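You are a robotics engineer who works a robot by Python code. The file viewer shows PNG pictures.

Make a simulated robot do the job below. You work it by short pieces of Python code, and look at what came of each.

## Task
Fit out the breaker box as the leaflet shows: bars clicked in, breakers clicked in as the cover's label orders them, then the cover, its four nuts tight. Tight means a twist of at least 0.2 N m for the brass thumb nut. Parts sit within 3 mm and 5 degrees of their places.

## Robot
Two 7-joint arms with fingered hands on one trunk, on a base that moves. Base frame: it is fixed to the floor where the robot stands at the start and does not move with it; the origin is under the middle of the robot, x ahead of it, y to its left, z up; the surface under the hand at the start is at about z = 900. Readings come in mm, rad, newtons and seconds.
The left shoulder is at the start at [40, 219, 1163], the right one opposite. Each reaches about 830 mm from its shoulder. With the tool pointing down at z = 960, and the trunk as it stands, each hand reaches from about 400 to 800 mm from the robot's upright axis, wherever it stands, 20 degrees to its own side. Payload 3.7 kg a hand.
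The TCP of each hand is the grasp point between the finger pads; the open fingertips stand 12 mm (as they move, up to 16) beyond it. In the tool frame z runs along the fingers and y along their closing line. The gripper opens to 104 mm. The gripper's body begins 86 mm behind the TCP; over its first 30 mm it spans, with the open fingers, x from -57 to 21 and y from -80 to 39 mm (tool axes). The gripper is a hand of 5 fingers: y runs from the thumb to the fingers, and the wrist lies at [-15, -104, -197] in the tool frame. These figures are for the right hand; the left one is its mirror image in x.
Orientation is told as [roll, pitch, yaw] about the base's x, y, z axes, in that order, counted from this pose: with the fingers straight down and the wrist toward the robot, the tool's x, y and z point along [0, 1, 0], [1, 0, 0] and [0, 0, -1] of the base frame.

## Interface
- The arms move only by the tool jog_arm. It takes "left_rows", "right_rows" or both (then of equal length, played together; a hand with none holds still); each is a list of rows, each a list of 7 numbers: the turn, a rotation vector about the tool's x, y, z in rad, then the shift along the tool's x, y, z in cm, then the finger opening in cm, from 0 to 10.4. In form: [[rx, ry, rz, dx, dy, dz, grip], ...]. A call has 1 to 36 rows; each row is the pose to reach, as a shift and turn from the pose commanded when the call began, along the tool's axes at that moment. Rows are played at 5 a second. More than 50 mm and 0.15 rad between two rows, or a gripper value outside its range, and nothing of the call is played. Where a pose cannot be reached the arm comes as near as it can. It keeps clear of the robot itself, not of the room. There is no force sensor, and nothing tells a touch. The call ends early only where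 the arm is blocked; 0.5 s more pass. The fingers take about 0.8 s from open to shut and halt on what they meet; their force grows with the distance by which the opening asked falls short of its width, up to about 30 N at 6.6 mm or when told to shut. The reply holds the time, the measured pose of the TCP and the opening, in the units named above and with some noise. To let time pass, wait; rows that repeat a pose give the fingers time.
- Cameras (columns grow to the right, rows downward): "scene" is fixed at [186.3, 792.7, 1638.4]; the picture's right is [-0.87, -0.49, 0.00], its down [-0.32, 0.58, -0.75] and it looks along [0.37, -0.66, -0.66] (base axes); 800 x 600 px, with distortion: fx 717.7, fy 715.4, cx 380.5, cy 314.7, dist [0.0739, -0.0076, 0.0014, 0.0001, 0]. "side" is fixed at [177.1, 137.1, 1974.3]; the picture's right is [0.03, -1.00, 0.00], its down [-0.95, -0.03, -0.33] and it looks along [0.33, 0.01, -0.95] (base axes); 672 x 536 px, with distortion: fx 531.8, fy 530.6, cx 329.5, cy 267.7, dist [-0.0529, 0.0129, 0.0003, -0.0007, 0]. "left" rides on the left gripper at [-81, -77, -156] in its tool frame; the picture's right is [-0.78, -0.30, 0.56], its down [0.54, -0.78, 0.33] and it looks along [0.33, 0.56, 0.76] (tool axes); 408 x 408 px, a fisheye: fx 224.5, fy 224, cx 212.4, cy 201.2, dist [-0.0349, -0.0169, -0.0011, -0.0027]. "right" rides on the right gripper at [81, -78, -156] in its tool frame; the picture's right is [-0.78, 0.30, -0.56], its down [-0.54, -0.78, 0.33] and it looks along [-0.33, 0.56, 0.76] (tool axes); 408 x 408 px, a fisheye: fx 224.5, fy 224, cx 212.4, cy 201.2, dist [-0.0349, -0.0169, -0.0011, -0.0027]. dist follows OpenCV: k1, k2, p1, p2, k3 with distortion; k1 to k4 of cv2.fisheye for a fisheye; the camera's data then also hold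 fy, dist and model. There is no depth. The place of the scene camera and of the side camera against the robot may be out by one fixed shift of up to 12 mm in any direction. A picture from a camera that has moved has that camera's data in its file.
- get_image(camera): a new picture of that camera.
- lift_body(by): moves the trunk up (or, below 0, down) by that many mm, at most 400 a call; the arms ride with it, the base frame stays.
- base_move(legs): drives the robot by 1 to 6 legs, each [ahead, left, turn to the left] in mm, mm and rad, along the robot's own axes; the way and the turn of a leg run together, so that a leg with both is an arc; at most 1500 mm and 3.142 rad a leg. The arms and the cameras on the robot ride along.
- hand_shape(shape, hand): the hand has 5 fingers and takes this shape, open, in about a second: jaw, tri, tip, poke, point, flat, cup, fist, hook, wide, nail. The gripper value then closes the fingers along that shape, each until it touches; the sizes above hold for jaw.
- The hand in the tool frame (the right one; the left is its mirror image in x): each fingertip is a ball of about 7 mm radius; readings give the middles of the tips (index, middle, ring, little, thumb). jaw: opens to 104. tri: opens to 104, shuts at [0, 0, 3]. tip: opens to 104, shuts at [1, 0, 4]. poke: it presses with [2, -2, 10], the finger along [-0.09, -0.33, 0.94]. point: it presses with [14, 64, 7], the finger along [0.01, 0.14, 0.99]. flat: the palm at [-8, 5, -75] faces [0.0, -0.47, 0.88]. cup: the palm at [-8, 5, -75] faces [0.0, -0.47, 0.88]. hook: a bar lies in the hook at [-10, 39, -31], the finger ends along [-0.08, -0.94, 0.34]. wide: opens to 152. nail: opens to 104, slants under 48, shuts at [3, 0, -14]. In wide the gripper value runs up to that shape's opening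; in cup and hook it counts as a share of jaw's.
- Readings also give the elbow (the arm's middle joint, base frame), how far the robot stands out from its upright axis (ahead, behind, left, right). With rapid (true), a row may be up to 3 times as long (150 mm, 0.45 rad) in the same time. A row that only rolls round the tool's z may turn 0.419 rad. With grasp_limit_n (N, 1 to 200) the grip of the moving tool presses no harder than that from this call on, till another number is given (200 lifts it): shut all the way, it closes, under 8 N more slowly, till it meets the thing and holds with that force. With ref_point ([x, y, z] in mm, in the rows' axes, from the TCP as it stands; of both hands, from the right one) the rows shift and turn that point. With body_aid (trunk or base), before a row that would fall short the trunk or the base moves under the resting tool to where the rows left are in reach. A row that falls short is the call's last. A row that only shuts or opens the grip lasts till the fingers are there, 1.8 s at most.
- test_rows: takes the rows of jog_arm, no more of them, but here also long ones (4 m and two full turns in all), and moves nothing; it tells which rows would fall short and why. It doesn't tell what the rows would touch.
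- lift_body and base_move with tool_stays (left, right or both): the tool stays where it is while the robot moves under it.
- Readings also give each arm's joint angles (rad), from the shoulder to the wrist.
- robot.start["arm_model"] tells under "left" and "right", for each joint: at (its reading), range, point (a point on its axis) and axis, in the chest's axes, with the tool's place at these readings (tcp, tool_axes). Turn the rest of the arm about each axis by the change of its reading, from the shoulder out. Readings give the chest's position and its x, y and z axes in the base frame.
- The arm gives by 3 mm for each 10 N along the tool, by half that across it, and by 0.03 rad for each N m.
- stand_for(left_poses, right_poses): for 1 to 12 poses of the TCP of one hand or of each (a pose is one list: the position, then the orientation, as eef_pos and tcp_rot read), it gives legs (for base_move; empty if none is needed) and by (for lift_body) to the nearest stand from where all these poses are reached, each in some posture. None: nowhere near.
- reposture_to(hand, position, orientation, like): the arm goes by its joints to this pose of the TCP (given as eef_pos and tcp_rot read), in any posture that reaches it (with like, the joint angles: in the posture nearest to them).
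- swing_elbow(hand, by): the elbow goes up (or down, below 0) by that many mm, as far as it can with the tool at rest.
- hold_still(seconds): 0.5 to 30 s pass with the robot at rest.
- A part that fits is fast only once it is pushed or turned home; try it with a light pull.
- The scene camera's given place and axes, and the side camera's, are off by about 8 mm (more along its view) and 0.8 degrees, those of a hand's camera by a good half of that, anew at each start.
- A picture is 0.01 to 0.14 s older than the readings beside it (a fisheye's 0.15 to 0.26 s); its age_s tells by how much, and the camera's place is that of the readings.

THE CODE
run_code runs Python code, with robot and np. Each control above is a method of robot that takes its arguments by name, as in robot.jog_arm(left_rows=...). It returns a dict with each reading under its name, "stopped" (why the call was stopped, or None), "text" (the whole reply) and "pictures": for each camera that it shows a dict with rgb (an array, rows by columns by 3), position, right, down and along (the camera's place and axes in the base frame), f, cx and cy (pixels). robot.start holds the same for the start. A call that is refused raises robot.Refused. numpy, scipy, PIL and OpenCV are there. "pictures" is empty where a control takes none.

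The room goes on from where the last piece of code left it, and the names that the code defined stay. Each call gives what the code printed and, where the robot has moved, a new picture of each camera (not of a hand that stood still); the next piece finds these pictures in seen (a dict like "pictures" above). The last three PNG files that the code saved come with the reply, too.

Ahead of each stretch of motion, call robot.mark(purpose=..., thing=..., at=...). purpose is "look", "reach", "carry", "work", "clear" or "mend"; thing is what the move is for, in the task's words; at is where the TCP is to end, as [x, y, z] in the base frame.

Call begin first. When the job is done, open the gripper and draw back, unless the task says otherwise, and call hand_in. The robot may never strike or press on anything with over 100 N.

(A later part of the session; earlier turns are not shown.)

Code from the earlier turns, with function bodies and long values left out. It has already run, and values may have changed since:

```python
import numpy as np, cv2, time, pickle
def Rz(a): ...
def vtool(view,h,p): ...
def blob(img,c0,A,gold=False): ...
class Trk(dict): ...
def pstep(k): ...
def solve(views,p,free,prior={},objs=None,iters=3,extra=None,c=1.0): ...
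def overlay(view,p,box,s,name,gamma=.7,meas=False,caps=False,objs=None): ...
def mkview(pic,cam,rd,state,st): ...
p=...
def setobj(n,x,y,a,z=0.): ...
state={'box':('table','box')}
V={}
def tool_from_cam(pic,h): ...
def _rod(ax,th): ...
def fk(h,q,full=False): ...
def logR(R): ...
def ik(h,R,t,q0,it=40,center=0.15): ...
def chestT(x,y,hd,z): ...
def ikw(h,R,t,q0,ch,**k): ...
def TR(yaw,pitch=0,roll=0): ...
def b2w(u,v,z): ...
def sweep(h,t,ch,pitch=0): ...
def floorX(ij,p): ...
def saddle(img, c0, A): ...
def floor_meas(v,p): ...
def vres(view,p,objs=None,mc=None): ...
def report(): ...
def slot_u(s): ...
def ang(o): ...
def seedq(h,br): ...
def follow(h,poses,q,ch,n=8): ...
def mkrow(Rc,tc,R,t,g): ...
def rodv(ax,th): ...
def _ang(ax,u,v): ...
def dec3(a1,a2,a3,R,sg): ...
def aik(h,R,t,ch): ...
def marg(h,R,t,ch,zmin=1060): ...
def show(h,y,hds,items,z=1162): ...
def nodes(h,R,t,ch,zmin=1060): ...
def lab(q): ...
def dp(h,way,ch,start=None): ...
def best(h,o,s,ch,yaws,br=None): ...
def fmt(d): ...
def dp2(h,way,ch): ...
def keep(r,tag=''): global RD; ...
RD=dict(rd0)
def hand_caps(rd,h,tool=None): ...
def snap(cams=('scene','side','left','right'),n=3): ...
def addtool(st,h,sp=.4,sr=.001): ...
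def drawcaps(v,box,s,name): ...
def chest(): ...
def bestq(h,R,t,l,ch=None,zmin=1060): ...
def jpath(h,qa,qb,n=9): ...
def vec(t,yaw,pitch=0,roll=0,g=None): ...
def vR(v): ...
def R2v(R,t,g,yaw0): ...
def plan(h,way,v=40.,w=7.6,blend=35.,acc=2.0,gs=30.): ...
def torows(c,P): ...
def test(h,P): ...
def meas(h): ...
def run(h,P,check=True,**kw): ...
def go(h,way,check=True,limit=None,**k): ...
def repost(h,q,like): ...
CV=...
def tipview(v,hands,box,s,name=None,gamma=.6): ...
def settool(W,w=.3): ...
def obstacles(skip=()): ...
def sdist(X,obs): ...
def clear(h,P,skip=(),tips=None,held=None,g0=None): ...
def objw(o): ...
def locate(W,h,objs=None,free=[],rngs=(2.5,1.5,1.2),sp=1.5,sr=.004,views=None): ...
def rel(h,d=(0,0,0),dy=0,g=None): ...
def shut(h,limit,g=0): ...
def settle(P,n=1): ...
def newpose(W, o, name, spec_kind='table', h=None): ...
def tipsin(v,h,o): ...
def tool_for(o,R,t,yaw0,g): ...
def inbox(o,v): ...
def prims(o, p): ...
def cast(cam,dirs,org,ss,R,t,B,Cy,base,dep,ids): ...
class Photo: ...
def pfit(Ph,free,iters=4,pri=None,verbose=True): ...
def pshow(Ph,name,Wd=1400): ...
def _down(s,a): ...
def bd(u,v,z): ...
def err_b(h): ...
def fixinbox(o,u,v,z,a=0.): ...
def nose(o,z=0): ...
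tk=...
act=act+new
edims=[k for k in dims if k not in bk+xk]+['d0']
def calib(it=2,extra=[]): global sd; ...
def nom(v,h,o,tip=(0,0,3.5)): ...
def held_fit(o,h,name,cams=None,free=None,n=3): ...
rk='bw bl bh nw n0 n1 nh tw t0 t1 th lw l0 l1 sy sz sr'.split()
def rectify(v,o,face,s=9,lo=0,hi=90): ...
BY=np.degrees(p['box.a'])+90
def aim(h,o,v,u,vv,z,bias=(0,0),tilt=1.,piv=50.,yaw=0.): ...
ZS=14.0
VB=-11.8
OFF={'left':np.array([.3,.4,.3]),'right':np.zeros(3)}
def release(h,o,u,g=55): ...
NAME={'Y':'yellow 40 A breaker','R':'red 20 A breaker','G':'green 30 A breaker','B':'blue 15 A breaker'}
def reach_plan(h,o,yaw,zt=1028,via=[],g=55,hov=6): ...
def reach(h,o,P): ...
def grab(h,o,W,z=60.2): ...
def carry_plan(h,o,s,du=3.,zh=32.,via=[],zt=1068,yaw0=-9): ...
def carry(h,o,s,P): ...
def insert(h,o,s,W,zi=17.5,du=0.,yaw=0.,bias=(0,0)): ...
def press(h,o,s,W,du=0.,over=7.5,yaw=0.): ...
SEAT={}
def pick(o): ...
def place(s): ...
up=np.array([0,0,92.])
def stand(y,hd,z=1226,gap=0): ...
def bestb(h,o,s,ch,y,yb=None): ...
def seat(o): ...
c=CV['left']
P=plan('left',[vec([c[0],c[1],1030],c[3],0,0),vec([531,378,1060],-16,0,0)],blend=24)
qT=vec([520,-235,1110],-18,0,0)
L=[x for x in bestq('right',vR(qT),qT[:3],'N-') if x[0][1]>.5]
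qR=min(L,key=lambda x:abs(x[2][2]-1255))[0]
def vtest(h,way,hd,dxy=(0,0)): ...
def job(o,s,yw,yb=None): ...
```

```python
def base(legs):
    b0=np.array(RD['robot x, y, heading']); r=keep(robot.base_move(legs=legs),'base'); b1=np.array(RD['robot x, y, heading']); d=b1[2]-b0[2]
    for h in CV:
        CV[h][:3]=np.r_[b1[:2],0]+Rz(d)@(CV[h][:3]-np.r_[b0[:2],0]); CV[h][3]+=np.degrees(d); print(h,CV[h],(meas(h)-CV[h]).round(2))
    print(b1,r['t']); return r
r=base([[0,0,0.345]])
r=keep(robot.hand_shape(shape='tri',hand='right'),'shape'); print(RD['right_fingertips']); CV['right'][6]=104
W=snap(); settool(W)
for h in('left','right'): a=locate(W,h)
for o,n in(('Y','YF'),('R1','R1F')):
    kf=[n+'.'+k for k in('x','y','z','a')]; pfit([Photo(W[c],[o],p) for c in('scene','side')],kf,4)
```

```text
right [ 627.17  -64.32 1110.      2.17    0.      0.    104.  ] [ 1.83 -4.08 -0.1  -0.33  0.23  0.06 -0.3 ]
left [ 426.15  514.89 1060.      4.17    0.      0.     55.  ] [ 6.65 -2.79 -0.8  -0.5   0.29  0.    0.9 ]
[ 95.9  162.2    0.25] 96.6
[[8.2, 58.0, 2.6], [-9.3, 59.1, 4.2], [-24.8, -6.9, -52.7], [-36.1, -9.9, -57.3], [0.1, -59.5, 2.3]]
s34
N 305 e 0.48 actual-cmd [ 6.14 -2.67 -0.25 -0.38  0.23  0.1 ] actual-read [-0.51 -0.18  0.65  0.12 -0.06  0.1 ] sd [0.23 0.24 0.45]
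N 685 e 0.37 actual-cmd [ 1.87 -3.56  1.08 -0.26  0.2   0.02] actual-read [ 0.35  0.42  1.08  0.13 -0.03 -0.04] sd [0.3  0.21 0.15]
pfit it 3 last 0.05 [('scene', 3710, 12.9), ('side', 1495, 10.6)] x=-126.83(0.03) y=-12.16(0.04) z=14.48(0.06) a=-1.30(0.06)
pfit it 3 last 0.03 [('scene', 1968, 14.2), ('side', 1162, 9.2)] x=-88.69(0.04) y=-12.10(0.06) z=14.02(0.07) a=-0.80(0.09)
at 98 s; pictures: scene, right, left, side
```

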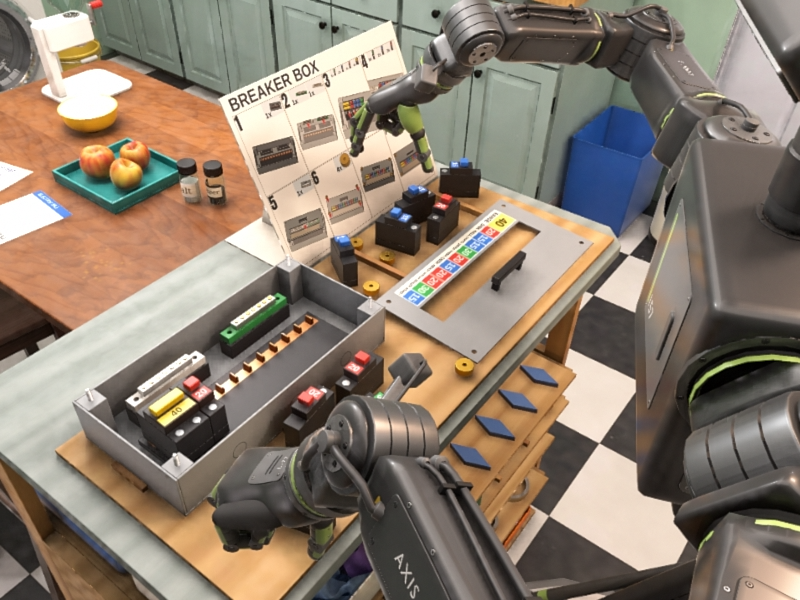

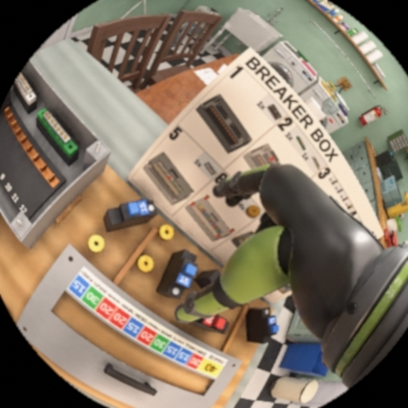

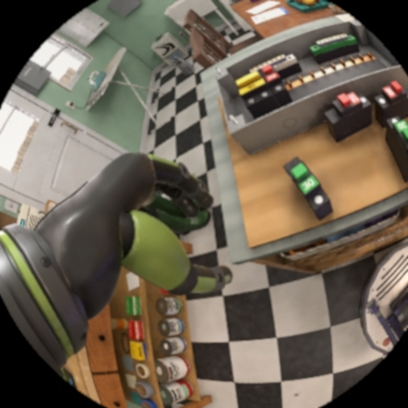

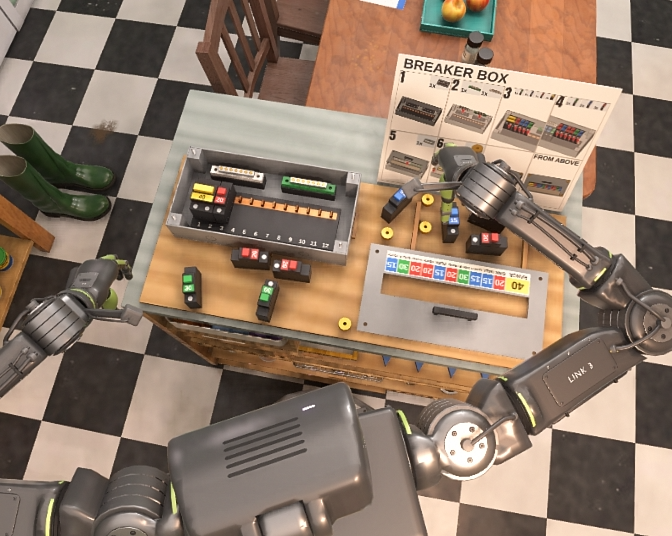

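```python
def anchor(h,W):
    a=R2v(*vtool(W[h],h,p),CV[h][6],CV[h][3]); m=meas(h); m[6]=CV[h][6]; CV[h]=.6*a+.4*m; OFF[h]=np.zeros(3); print(h,CV[h])
v=W['right']; tk+=addtool(v['st'],'right',.55,.0012); floor_meas(v,p); act=act+[v]
edims=[k for k in edims if k not in rk]
calib(2)
for h in('left','right'): anchor(h,W)
for o in('B1','B2','B3','B4','R4'):
    kf=[o+'.'+k for k in('x','y','a')]; b=np.array([p[k] for k in kf]); pfit([Photo(V[c],[o],p) for c in('s0scene','s4scene' if 's4scene' in V else 's3scene','s30side','s2right','s34right') if c in V],kf,3,verbose=False); print(o,objw(o),round(ang(o),2),(np.array([p[k] for k in kf])-b)*[1,1,57.3])
P=reach_plan('right','B2',ang('B2')); clear('right',P)
W=reach('right','B2',P)
tipview(W['right'],['right'],(130,170,270,320),6,'b.png',gamma=.5)
```

```text
13587 0.46246888248309526
scene [ 3.53 -6.24 -5.63 -2.02 12.58 -3.8 ] [0.67 0.35 0.27 0.2  0.74 0.67]
side [ 9.54 -2.59 -7.91 -5.57  0.92  6.65] [0.44 0.31 0.19 0.14 0.34 0.93]
left [ 6.75  4.52  1.13 -8.3  -1.14 -0.12] [0.3  0.28 0.27 0.77 0.52 0.8 ]
right [ 0.   -1.85  3.73  7.2   5.12 -5.56] [0.4  0.4  0.37 0.78 0.68 0.91]
box [668.84 275.21  -9.07 907.65   0.25   0.28   0.26]
s0.left [ 0.19 -0.66 -0.68 -0.58 -0.75  0.3 ]
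s0.right [ 0.29  0.05 -0.02  0.99 -0.2  -0.29]
s1.left [ 0.32  0.54 -0.33  0.9   0.48  0.87]
s1.right [-0.11  0.12 -0.17  0.7   0.32  0.6 ]
s2.left [ 2.15 -0.69 -1.57  2.03  1.48 -0.03]
s2.right [-0.46 -0.38 -0.23 -1.44 -0.1  -1.  ]
s4.left [-0.27  0.3   0.03  2.38  1.16 -1.16]
s8.left [ 0.05  0.29 -0.22 -0.49  0.13 -0.65]
s11.left [-0.51  0.32 -0.03 -1.74 -1.24  0.94]
s16.left [-0.1  -0.54  1.22 -1.52  1.56 -0.29]
s19.left [ 0.14 -0.21 -0.12 -0.25 -0.66 -0.4 ]
s34.right [ 0.45  0.3   0.48 -0.6  -0.46  1.34]
left [ 432.5   512.29 1059.49    3.74    0.25    0.06   55.  ]
right [ 628.77  -68.07 1110.52    1.84    0.2     0.02  104.  ]
B1 [681.59  -7.59 907.65] 137.52 [-0.08  0.09 -0.09]
B2 [ 640.28 -118.96  907.65] 1.35 [-0.05  0.07  0.57]
B3 [ 650.31 -202.97  907.65] 66.0 [-0.04  0.06  0.38]
B4 [ 618.28 -327.72  907.65] -153.29 [-0.01 -0.29 -0.32]
R4 [ 590.08 -194.56  907.65] -93.68 [-0.03 -0.04 -0.22]
clear(7 rows): idx3-B2 6.9@5, thumb3-B2 7.5@5, mid3-B2 7.8@5
t 99.3 right 7 rows; cmd [ 640.5 -119.   976.9    1.4    0.     0.    55. ] err [ 1.51 -0.24  0.25  0.02  0.17  0.17] grip 53.8 trunk 1226.9
["right joints allow a turn about the tool's z of: [2.269, -3.491]"]
[[8.7, 33.7, 3.8], [-9.5, 35.3, 4.1], [-25.4, -6.6, -54.5], [-36.0, -8.3, -61.9], [0.2, -34.6, 2.5]] [1.463, 1.454, -1.634, 2.002, 0.962, -0.993, 0.974] [319.1, -331.7, 1219.4]
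s35
N 698 e 0.49 actual-cmd [ 1.7   0.04  0.45  0.13 -0.16  0.24] actual-read [ 0.19  0.28  0.2   0.11 -0.33  0.07] sd [0.08 0.07 0.09]
nominal (array([-0.01,  1.92, 66.25]), np.float64(0.12840338819065952))
at 99 s; pictures: scene, right, side, b.png
```

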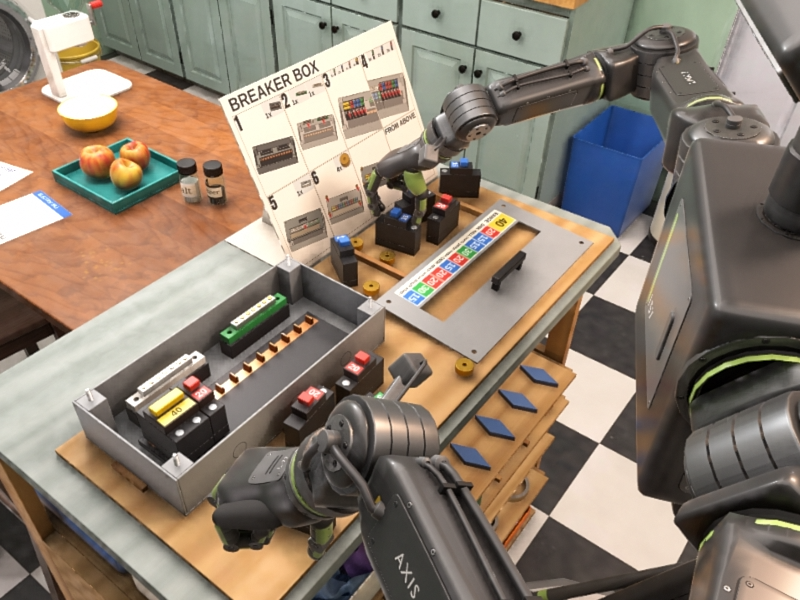

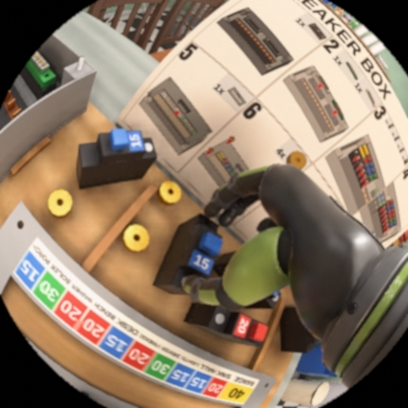

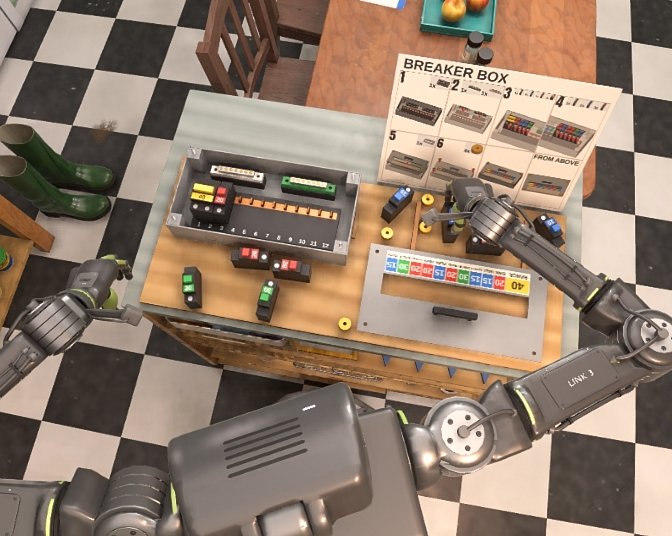

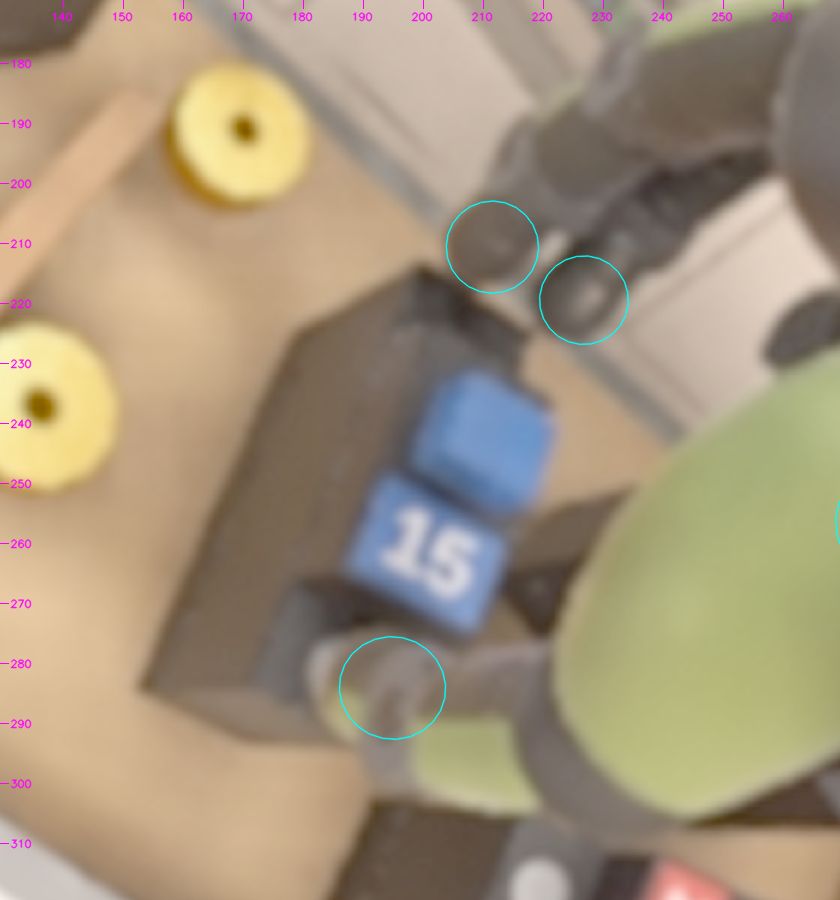

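```python
OFF['right']=np.array([1.2,0,.3])
ok=grab('right','B2',W)
if ok:
    p['B2H0.a']=np.radians(-.8); p['B2H0.y']=-1.
    P=carry_plan('right','B2',4,du=3.5); clear('right',P,held='B2'); W=carry('right','B2',4,P)
```

```text
t 100.2 right 3 rows; cmd [ 638.8 -119.   970.9    1.2    0.     0.    55. ] err [-0.18 -1.39 -0.19  0.15  0.06  0.11] grip 53.8 trunk 1226.9
["right joints allow a turn about the tool's z of: [2.269, -3.491]"]
t 101.1 right 1 rows; cmd [ 638.8 -119.   970.9    1.2    0.     0.     0. ] err [-0.28 -1.29  0.11  0.15  0.17  0.17] grip 37.8 trunk 1226.9
["right joints allow a turn about the tool's z of: [2.269, -3.491]"]
[[8.9, 26.9, 4.6], [-8.1, 27.6, 3.6], [-25.4, -6.6, -54.5], [-36.0, -8.3, -61.9], [0.2, -27.7, 4.3]]
tip span 54.95
clear(23 rows): HELD-R1 4.3@21, HELD-board 8.7@0, idx3-R1 9.3@21, HELD-box 9.8@21
t 106.7 right 23 rows; cmd [ 666.4  336.2 1003.    -8.3    0.     0.     0. ] err [-1.54  0.53 -0.85  0.02  0.   -0.17] grip 31.5 trunk 1226.4
["right joints allow a turn about the tool's z of: [0.698, -2.094]"]
[[9.0, 25.5, 4.3], [-9.4, 24.9, 4.2], [-24.8, -5.0, -64.9], [-37.5, -5.7, -70.3], [0.8, -24.3, 2.1]] [1.562, 0.021, -1.644, 1.196, 0.941, -1.51, 1.607] [494.1, 46.9, 1221.5]
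s36
N 572 e 0.46 actual-cmd [-1.24  1.98  0.24  0.09 -0.07 -0.19] actual-read [ 0.31  1.46  1.09  0.07 -0.07 -0.02] sd [0.07 0.07 0.11]
pfit it 6 last 0.14 [('scene', 1834, 13.2), ('side', 0, 0.0), ('right', 3031, 7.2)] x=1.01(0.14) y=0.60(0.14) z=-63.82(0.17) a=-0.18(0.11) rx=-0.48(0.13) ry=-0.71(0.14)
B2 in box: uvz [-60.37 -12.83  31.82] rot [-0.42 -0.9   0.71]
at 107 s; pictures: scene, right, side, a.png
```

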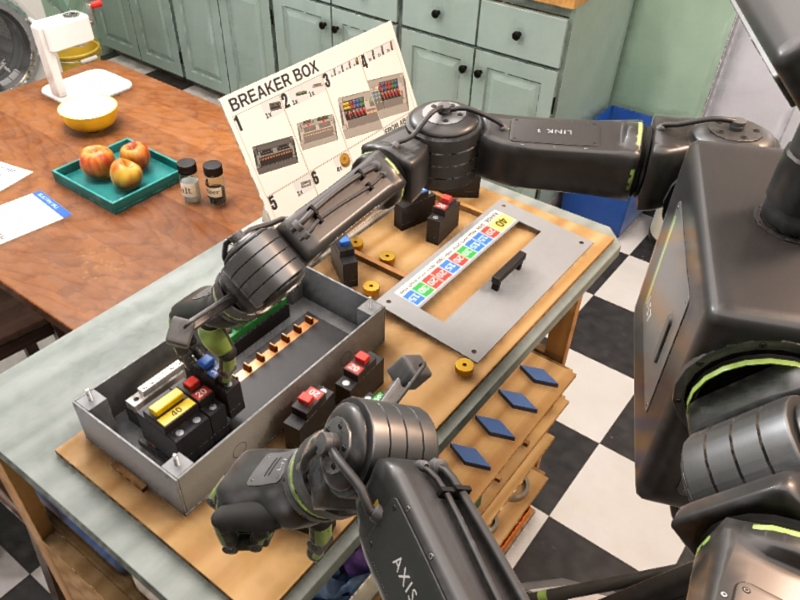

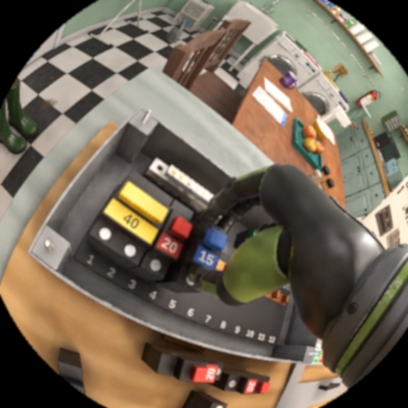

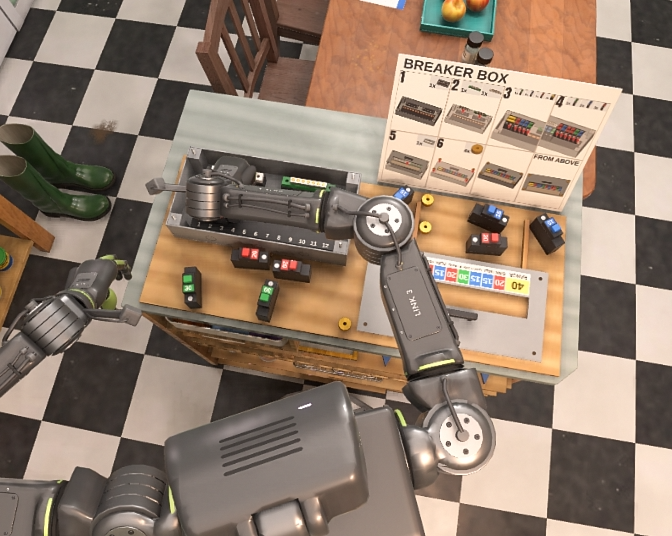

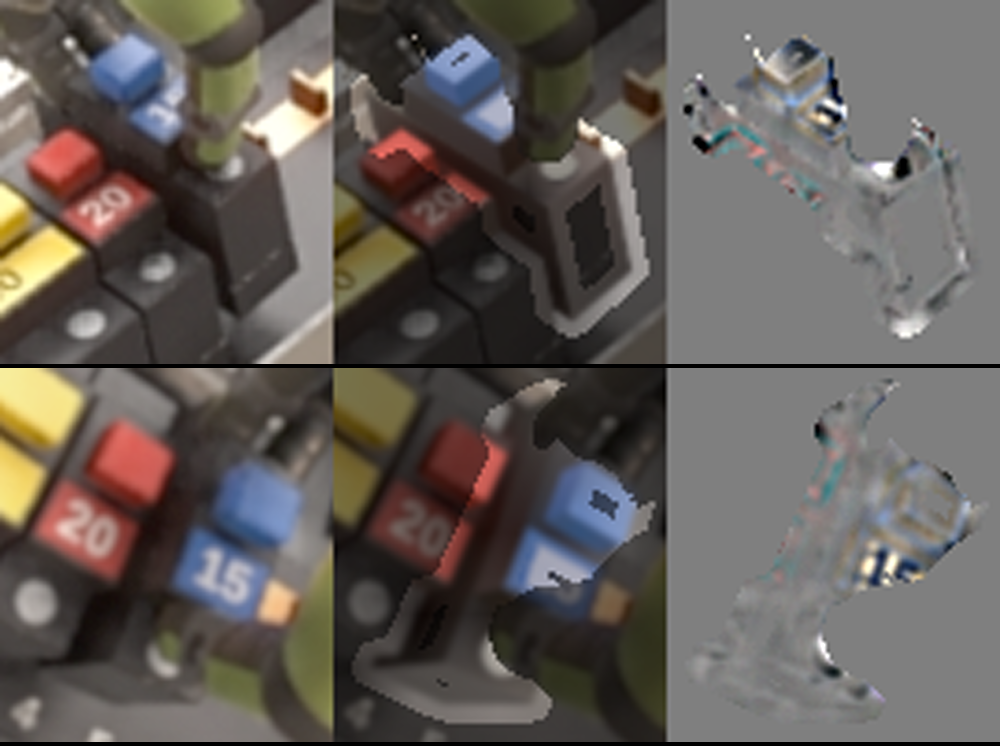

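```python
import os, glob
s=open('/workdir/runs/start0/lib9.py').read(); print(s[5800:11500])
import dis
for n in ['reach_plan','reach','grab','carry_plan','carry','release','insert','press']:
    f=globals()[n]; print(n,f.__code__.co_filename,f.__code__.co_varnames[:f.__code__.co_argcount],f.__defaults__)
```

```text
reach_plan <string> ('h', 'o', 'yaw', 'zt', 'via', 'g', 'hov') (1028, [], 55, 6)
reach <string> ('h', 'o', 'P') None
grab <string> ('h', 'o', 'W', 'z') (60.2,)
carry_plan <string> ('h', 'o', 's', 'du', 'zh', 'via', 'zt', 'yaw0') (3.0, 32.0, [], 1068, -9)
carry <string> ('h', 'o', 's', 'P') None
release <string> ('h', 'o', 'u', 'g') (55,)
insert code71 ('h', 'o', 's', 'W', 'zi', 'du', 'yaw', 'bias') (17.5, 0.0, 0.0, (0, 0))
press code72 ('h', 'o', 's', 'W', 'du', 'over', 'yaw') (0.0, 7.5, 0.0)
at 107 s; pictures: none, as the robot has not moved
```

```python
robot.mark(purpose='carry',thing=NAME['B'],at=[float(x) for x in b2w(slot_u(4),VB,ZS+63.5).round()])
W=insert('right','B2',4,W)
print(slot_u(4))
overlay(W['right'],p,(100,100,340,340),4,'a.png')
```

```text
corr [ 0.89  2.01 -3.33 -0.71 -0.42  0.9   0.  ]
t 108.2 right 7 rows; cmd [667.3 338.2 988.7  -9.   -0.4   0.9   0. ] err [-0.43 -0.28 -0.91 -0.12  0.13 -0.27] grip 31.6 trunk 1226.4
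["right joints allow a turn about the tool's z of: [0.698, -2.094]"]
[ 0.35 -0.38 -0.91]
s37
N 632 e 0.48 actual-cmd [-1.36  0.93 -0.48 -0.16  0.04 -0.23] actual-read [-0.93  1.22  0.43 -0.03 -0.09  0.04] sd [0.05 0.05 0.09]
pfit it 6 last 0.03 [('side', 0, 0.0), ('scene', 1473, 13.2), ('right', 2480, 7.6)] x=-0.19(0.20) y=1.00(0.23) z=-62.86(0.19) a=-0.05(0.17) rx=0.35(0.20) ry=-0.08(0.18)
B2 in box: uvz [-63.58 -11.5   17.74] rot [ 0.73  0.6  -0.11]
-63.5
at 108 s; pictures: scene, right, side, a.png
```

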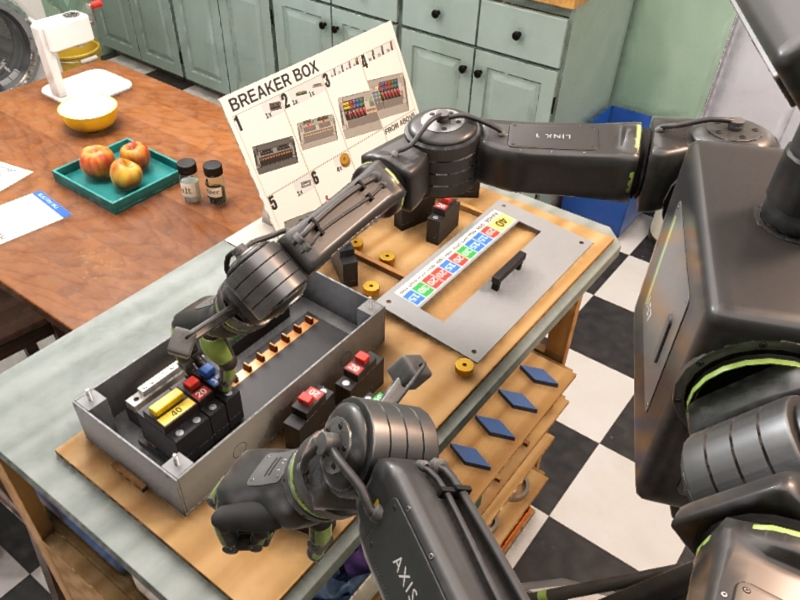

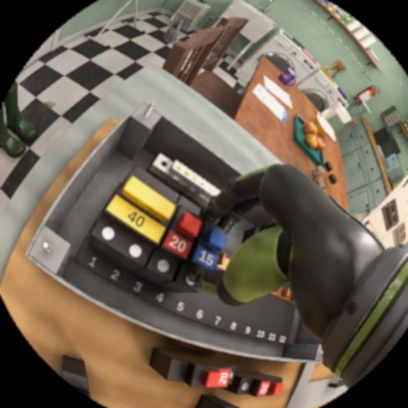

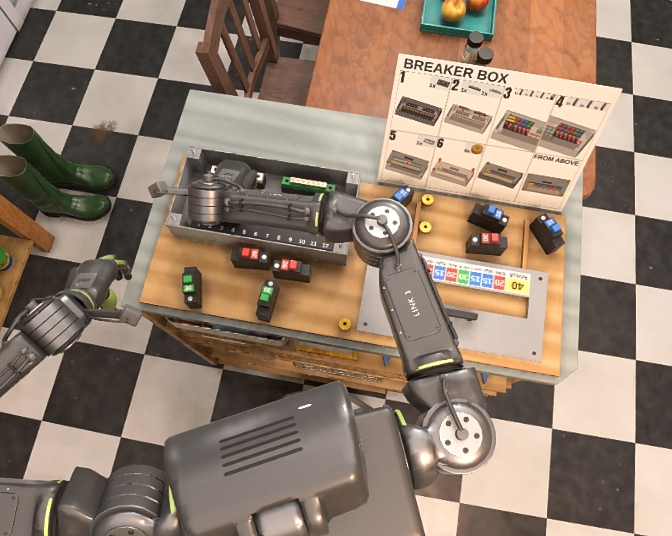

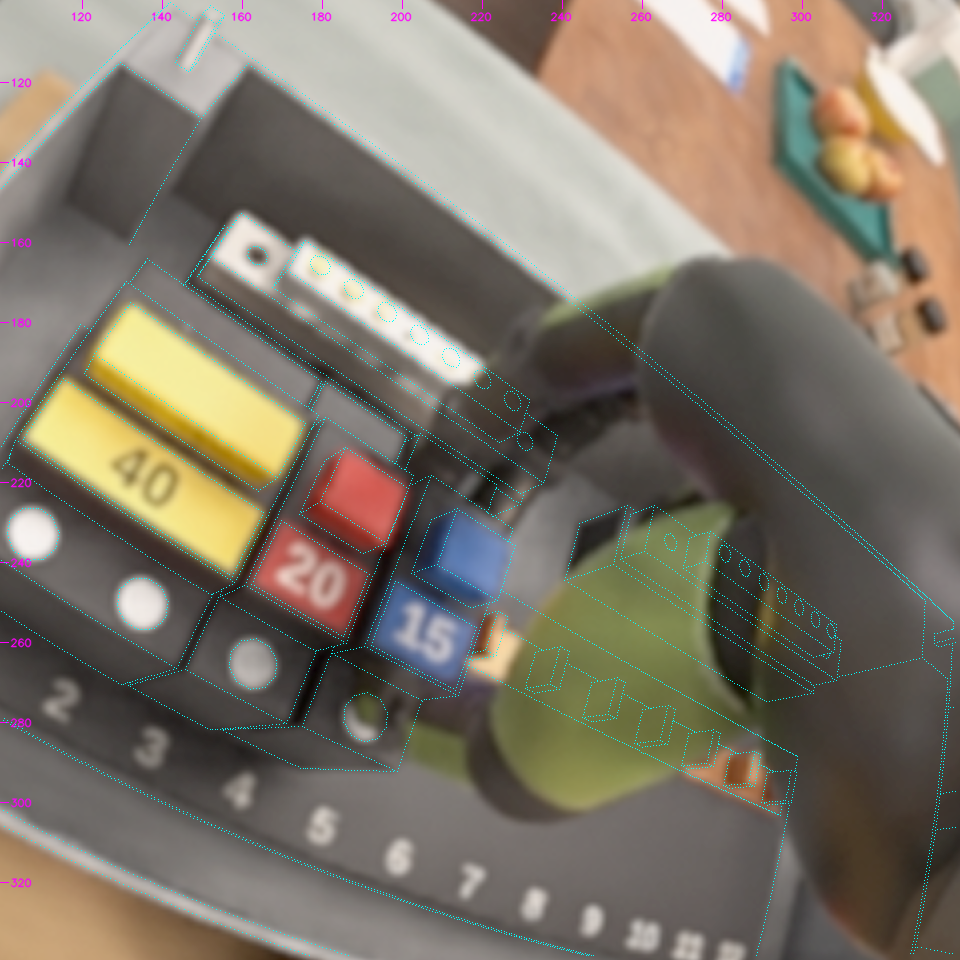

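```python
W,ok=press('right','B2',4,W); print(ok)
P=None
```

```text
corr [ 0.15  0.23 -0.99  0.12  0.37 -0.3   0.  ]
t 109.5 right 6 rows; cmd [667.5 338.4 977.5  -8.9  -0.1   0.6   0. ] err [-0.28  0.79  7.72  0.11 -0.12  0.31] grip 31.4 trunk 1225.7
["right joints allow a turn about the tool's z of: [0.698, -2.094]"]
pressed [-0.74 -0.4   7.72]
s38
N 646 e 0.48 actual-cmd [-0.94  1.15  7.52  0.09 -0.16  0.31] actual-read [-0.66  0.36 -0.2  -0.02 -0.04 -0.  ] sd [0.05 0.05 0.08]
hand height over board 77.35, push 25.1 N
t 110.8 right 6 rows; cmd [667.5 338.4 987.6  -8.9  -0.1   0.6   0. ] err [-0.28  0.59 -2.    0.16 -0.12 -0.03] grip 31.3 trunk 1225.7
["right joints allow a turn about the tool's z of: [0.698, -2.094]"]
s39
N 649 e 0.47 actual-cmd [-0.82  0.96 -2.23  0.15 -0.02  0.06] actual-read [-0.54  0.37 -0.23 -0.01  0.1   0.09] sd [0.05 0.06 0.08]
pfit it 6 last 0.11 [('side', 0, 0.0), ('scene', 1408, 14.6), ('right', 2284, 7.1)] x=-0.89(0.21) y=-0.44(0.20) z=-63.73(0.20) a=0.15(0.22) rx=-0.60(0.18) ry=0.75(0.18)
B2 in box: uvz [-64.64 -12.65  14.01] rot [-0.53  1.42  0.5 ]
rise 0.37 pull 7.4 N
True
at 111 s; pictures: scene, side
```

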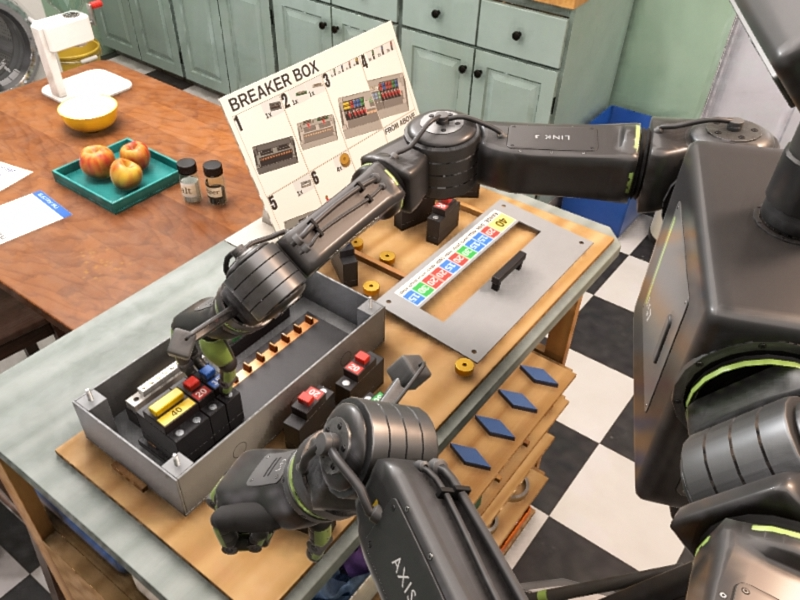

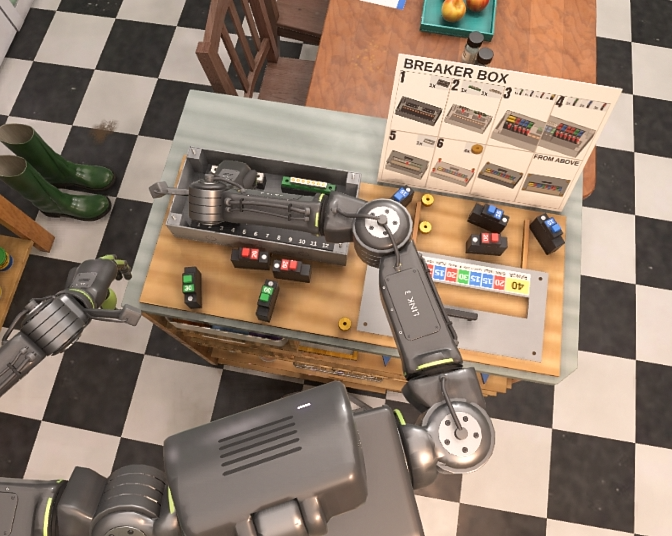

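```python
print(ang('B3'),nose('B3'),[ (o,round(ang(o),1)) for o in ['G1','R3','B1','R2','R4','G2','B4']])
st_b=state['B2']; cvb=CV['right'].copy()
CV['right']=rel('right',(0,0,-1),g=55); fixinbox('B2',slot_u(4),VB,ZS)
P=reach_plan('right','B3',ang('B3')); clear('right',P); print(test('right',P)); print(P[[0,3,6,10,-3,-1]].round(1))
CV['right']=cvb; state['B2']=st_b
```

```text
65.99857566081317 [ 650.39 -202.79  967.45] [('G1', np.float64(6.5)), ('R3', np.float64(-97.4)), ('B1', np.float64(137.5)), ('R2', np.float64(86.5)), ('R4', np.float64(-93.7)), ('G2', np.float64(167.2)), ('B4', np.float64(-153.3))]
clear(19 rows): mid3-B3 7.5@17, idx3-B3 8.0@17, thumb3-B3 9.1@17, mid3-B2 10.5@0, idx3-B2 11.0@0, thumb3-B2 11.8@0
every row is in reach
[[ 667.5  338.4  998.2   -8.    -0.     0.4   55. ]
 [ 664.6  251.9 1027.4    5.6    0.     0.    55. ]
 [ 660.6  136.3 1026.5   21.     0.     0.    55. ]
 [ 655.4  -17.8 1025.4   41.4    0.     0.    55. ]
 [ 649.2 -202.8  984.4   66.     0.     0.    55. ]
 [ 649.2 -202.8  976.6   66.     0.     0.    55. ]]
at 111 s; pictures: scene, side
```

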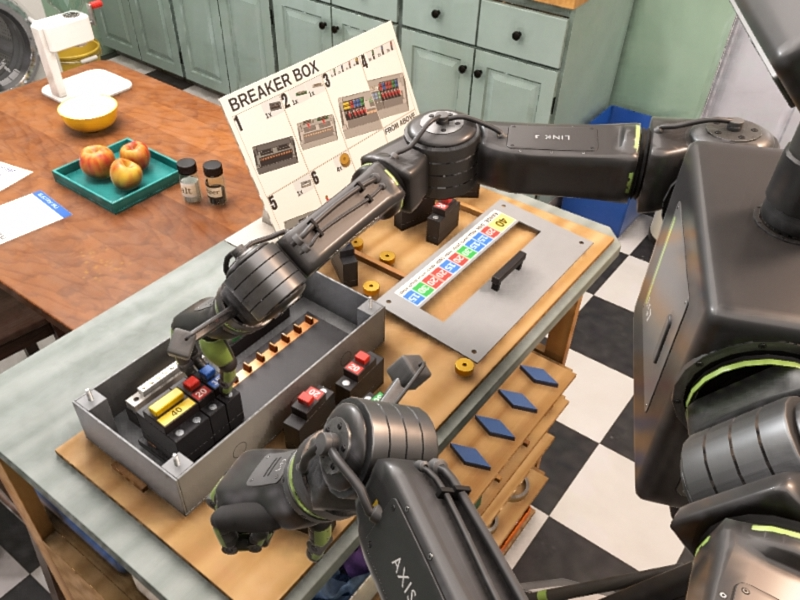

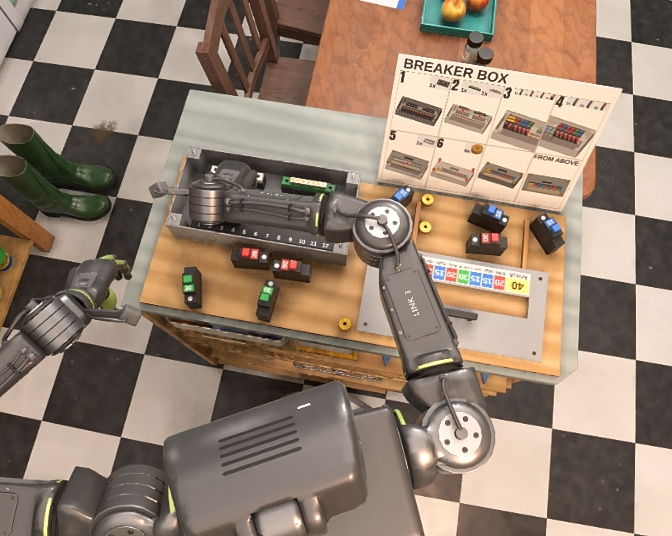

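```python
release('right','B2',slot_u(4)); seat('B2'); p['B2F.x']=-64.; p['B2F.y']=-12.2
P=reach_plan('right','B3',ang('B3')); W=reach('right','B3',P)
overlay(W['right'],p,(100,100,340,340),4,'a.png')
```

```text
t 111.5 right 1 rows; cmd [667.5 338.4 986.6  -8.9  -0.1   0.6  55. ] err [ 0.52 -1.11 -0.8  -0.01 -0.18 -0.03] grip 41.7 trunk 1225.3
["right joints allow a turn about the tool's z of: [0.698, -2.094]"]
t 116.3 right 19 rows; cmd [ 649.2 -202.8  976.6   66.     0.     0.    55. ] err [-0.99 -0.41 -0.05  0.06  0.23  0.  ] grip 55.7 trunk 1230.4
["right joints allow a turn about the tool's z of: [3.84, -1.92]"]
[[9.5, 34.7, 4.5], [-8.5, 34.7, 4.5], [-25.3, -7.4, -55.6], [-36.1, -8.9, -61.9], [0.0, -35.6, 3.1]] [1.326, 1.422, -1.466, 1.33, 2.161, -1.121, -1.18] [326.9, -328.7, 1218.6]
s40
N 936 e 0.58 actual-cmd [ 0.11 -0.25 -0.15  0.13  0.22  0.11] actual-read [ 1.1   0.17 -0.11  0.07 -0.01  0.11] sd [0.06 0.06 0.1 ]
nominal (array([-0.9 , -0.47, 65.35]), np.float64(0.13097766253871967))
at 116 s; pictures: scene, right, side, a.png
```

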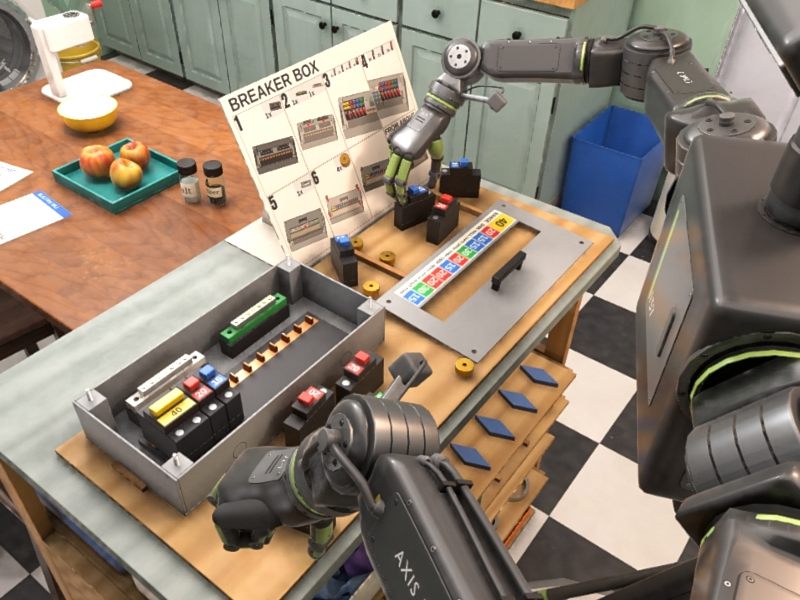

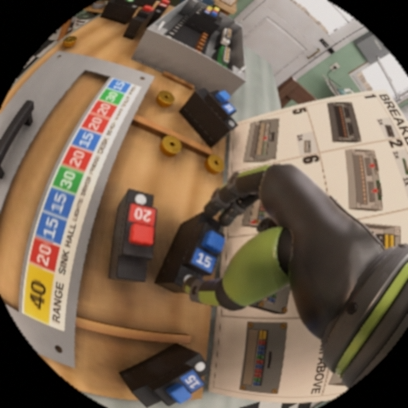

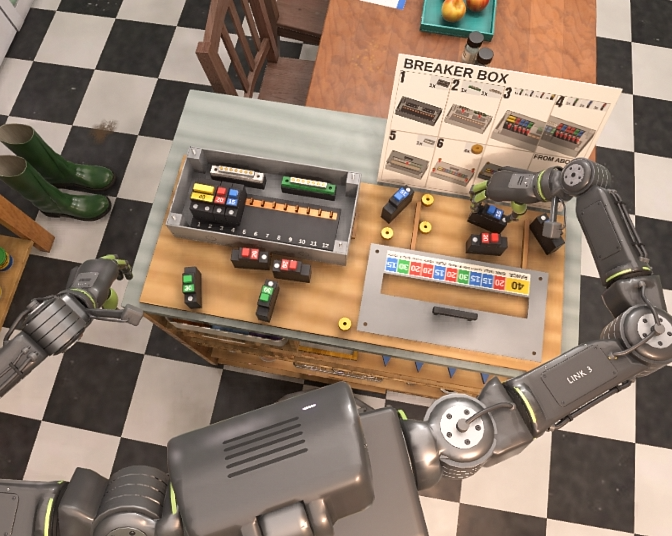

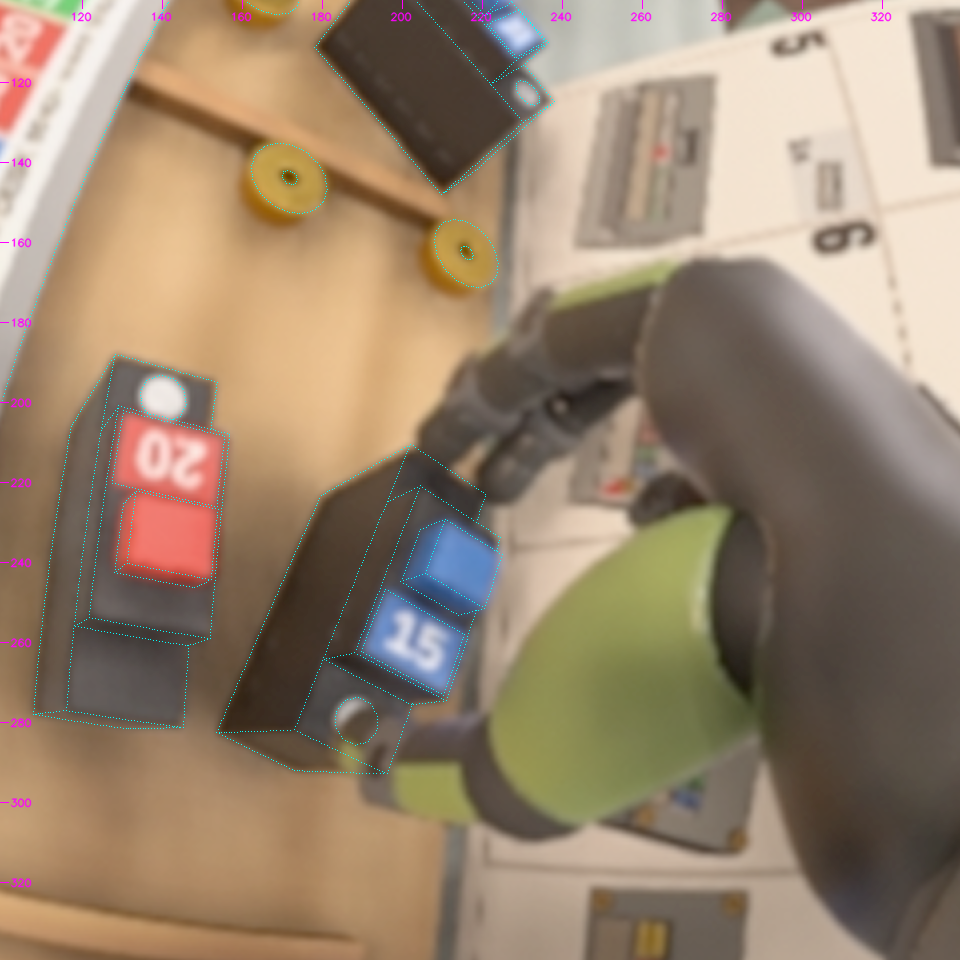

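```python
ok=grab('right','B3',W); print(ok, RD['right_fingertips'])
P=carry_plan('right','B3',5,du=3.2); clear('right',P,held='B3'); print(test('right',P)); print(meas('left')-CV['left'])
```

```text
t 117.1 right 3 rows; cmd [ 650.3 -202.5  971.5   65.9    0.     0.    55. ] err [-0.59  0.23  0.7   0.19  0.23  0.  ] grip 55.7 trunk 1230.3
["right joints allow a turn about the tool's z of: [3.84, -1.92]"]
t 118.6 right 1 rows; cmd [ 650.3 -202.5  971.5   65.9    0.     0.     0. ] err [-0.89  0.23  0.5   0.19  0.34  0.  ] grip 33.1 trunk 1230.4
["right joints allow a turn about the tool's z of: [3.84, -1.92]"]
[[9.3, 23.8, 4.2], [-9.0, 24.4, 2.7], [-24.4, -7.0, -59.5], [-36.6, -6.6, -65.9], [-0.4, -27.0, 2.9]]
tip span 51.1
True [[9.3, 23.8, 4.2], [-9.0, 24.4, 2.7], [-24.4, -7.0, -59.5], [-36.6, -6.6, -65.9], [-0.4, -27.0, 2.9]]
clear(24 rows): HELD-B2 5.0@22, idx3-B2 9.0@22, HELD-board 9.7@0, HELD-box 10.1@22
every row is in reach
[-0.2  -0.39  0.11 -0.07  0.03 -0.06  0.9 ]
at 119 s; pictures: scene, right, side
```

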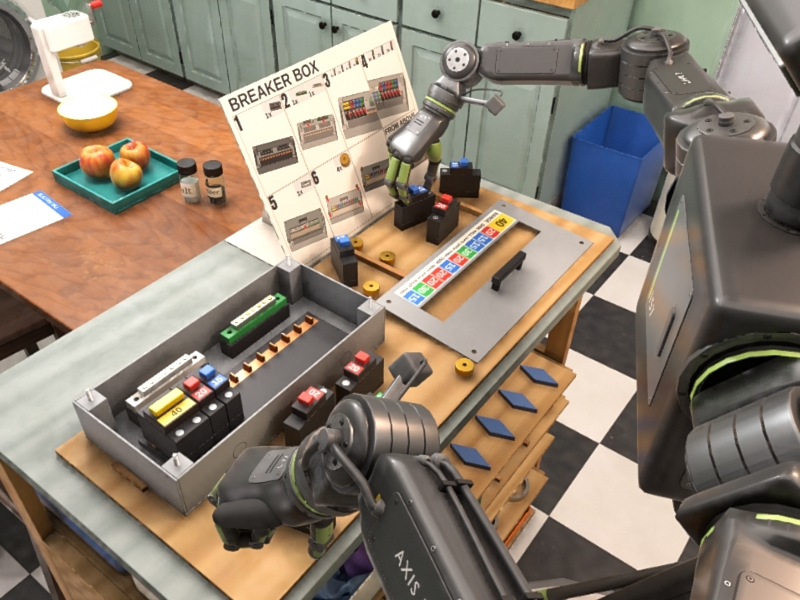

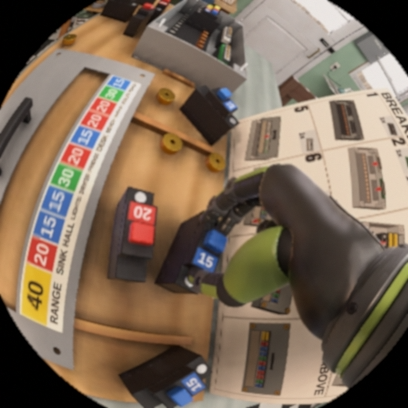

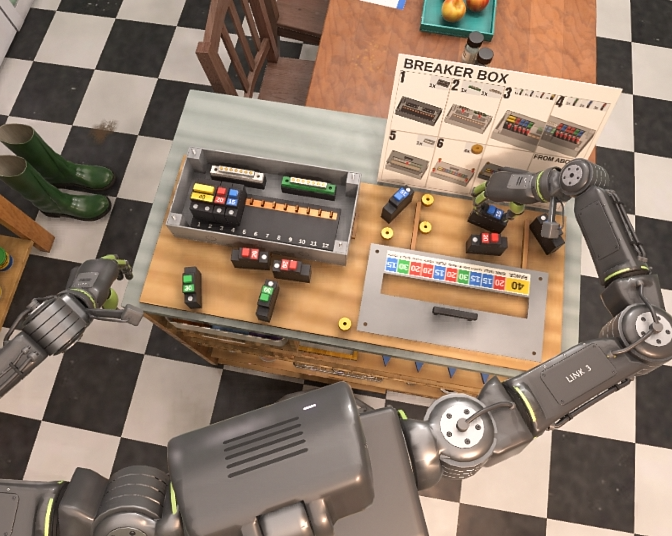

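```python
W=carry('right','B3',5,P); print(slot_u(5))
```

```text
t 124.3 right 24 rows; cmd [ 661.7  311.5 1003.    -9.1    0.     0.     0. ] err [-1.2  -1.8  -1.55  0.02 -0.29  0.  ] grip 31.2 trunk 1232.9
["right joints allow a turn about the tool's z of: [0.873, -2.269]"]
[[9.3, 23.8, 4.2], [-9.1, 23.4, 3.7], [-24.4, -4.1, -64.6], [-37.1, -4.7, -70.7], [-0.4, -27.0, 2.9]] [1.517, 0.108, -1.597, 1.321, 0.874, -1.562, 1.637] [498.7, 19.6, 1214.6]
s41
N 637 e 0.49 actual-cmd [-0.87  1.3  -0.82  0.04 -0.29 -0.05] actual-read [ 0.32  3.1   0.73  0.02 -0.   -0.05] sd [0.07 0.07 0.1 ]
pfit it 6 last 0.07 [('scene', 1844, 13.6), ('side', 0, 0.0), ('right', 3118, 7.7)] x=0.49(0.13) y=-0.18(0.16) z=-63.18(0.17) a=0.25(0.11) rx=0.72(0.13) ry=-0.21(0.13)
B3 in box: uvz [-35.32 -13.71  31.4 ] rot [ 1.01 -0.26  0.29]
-38.099999999999994
at 124 s; pictures: scene, right, side, a.png
```

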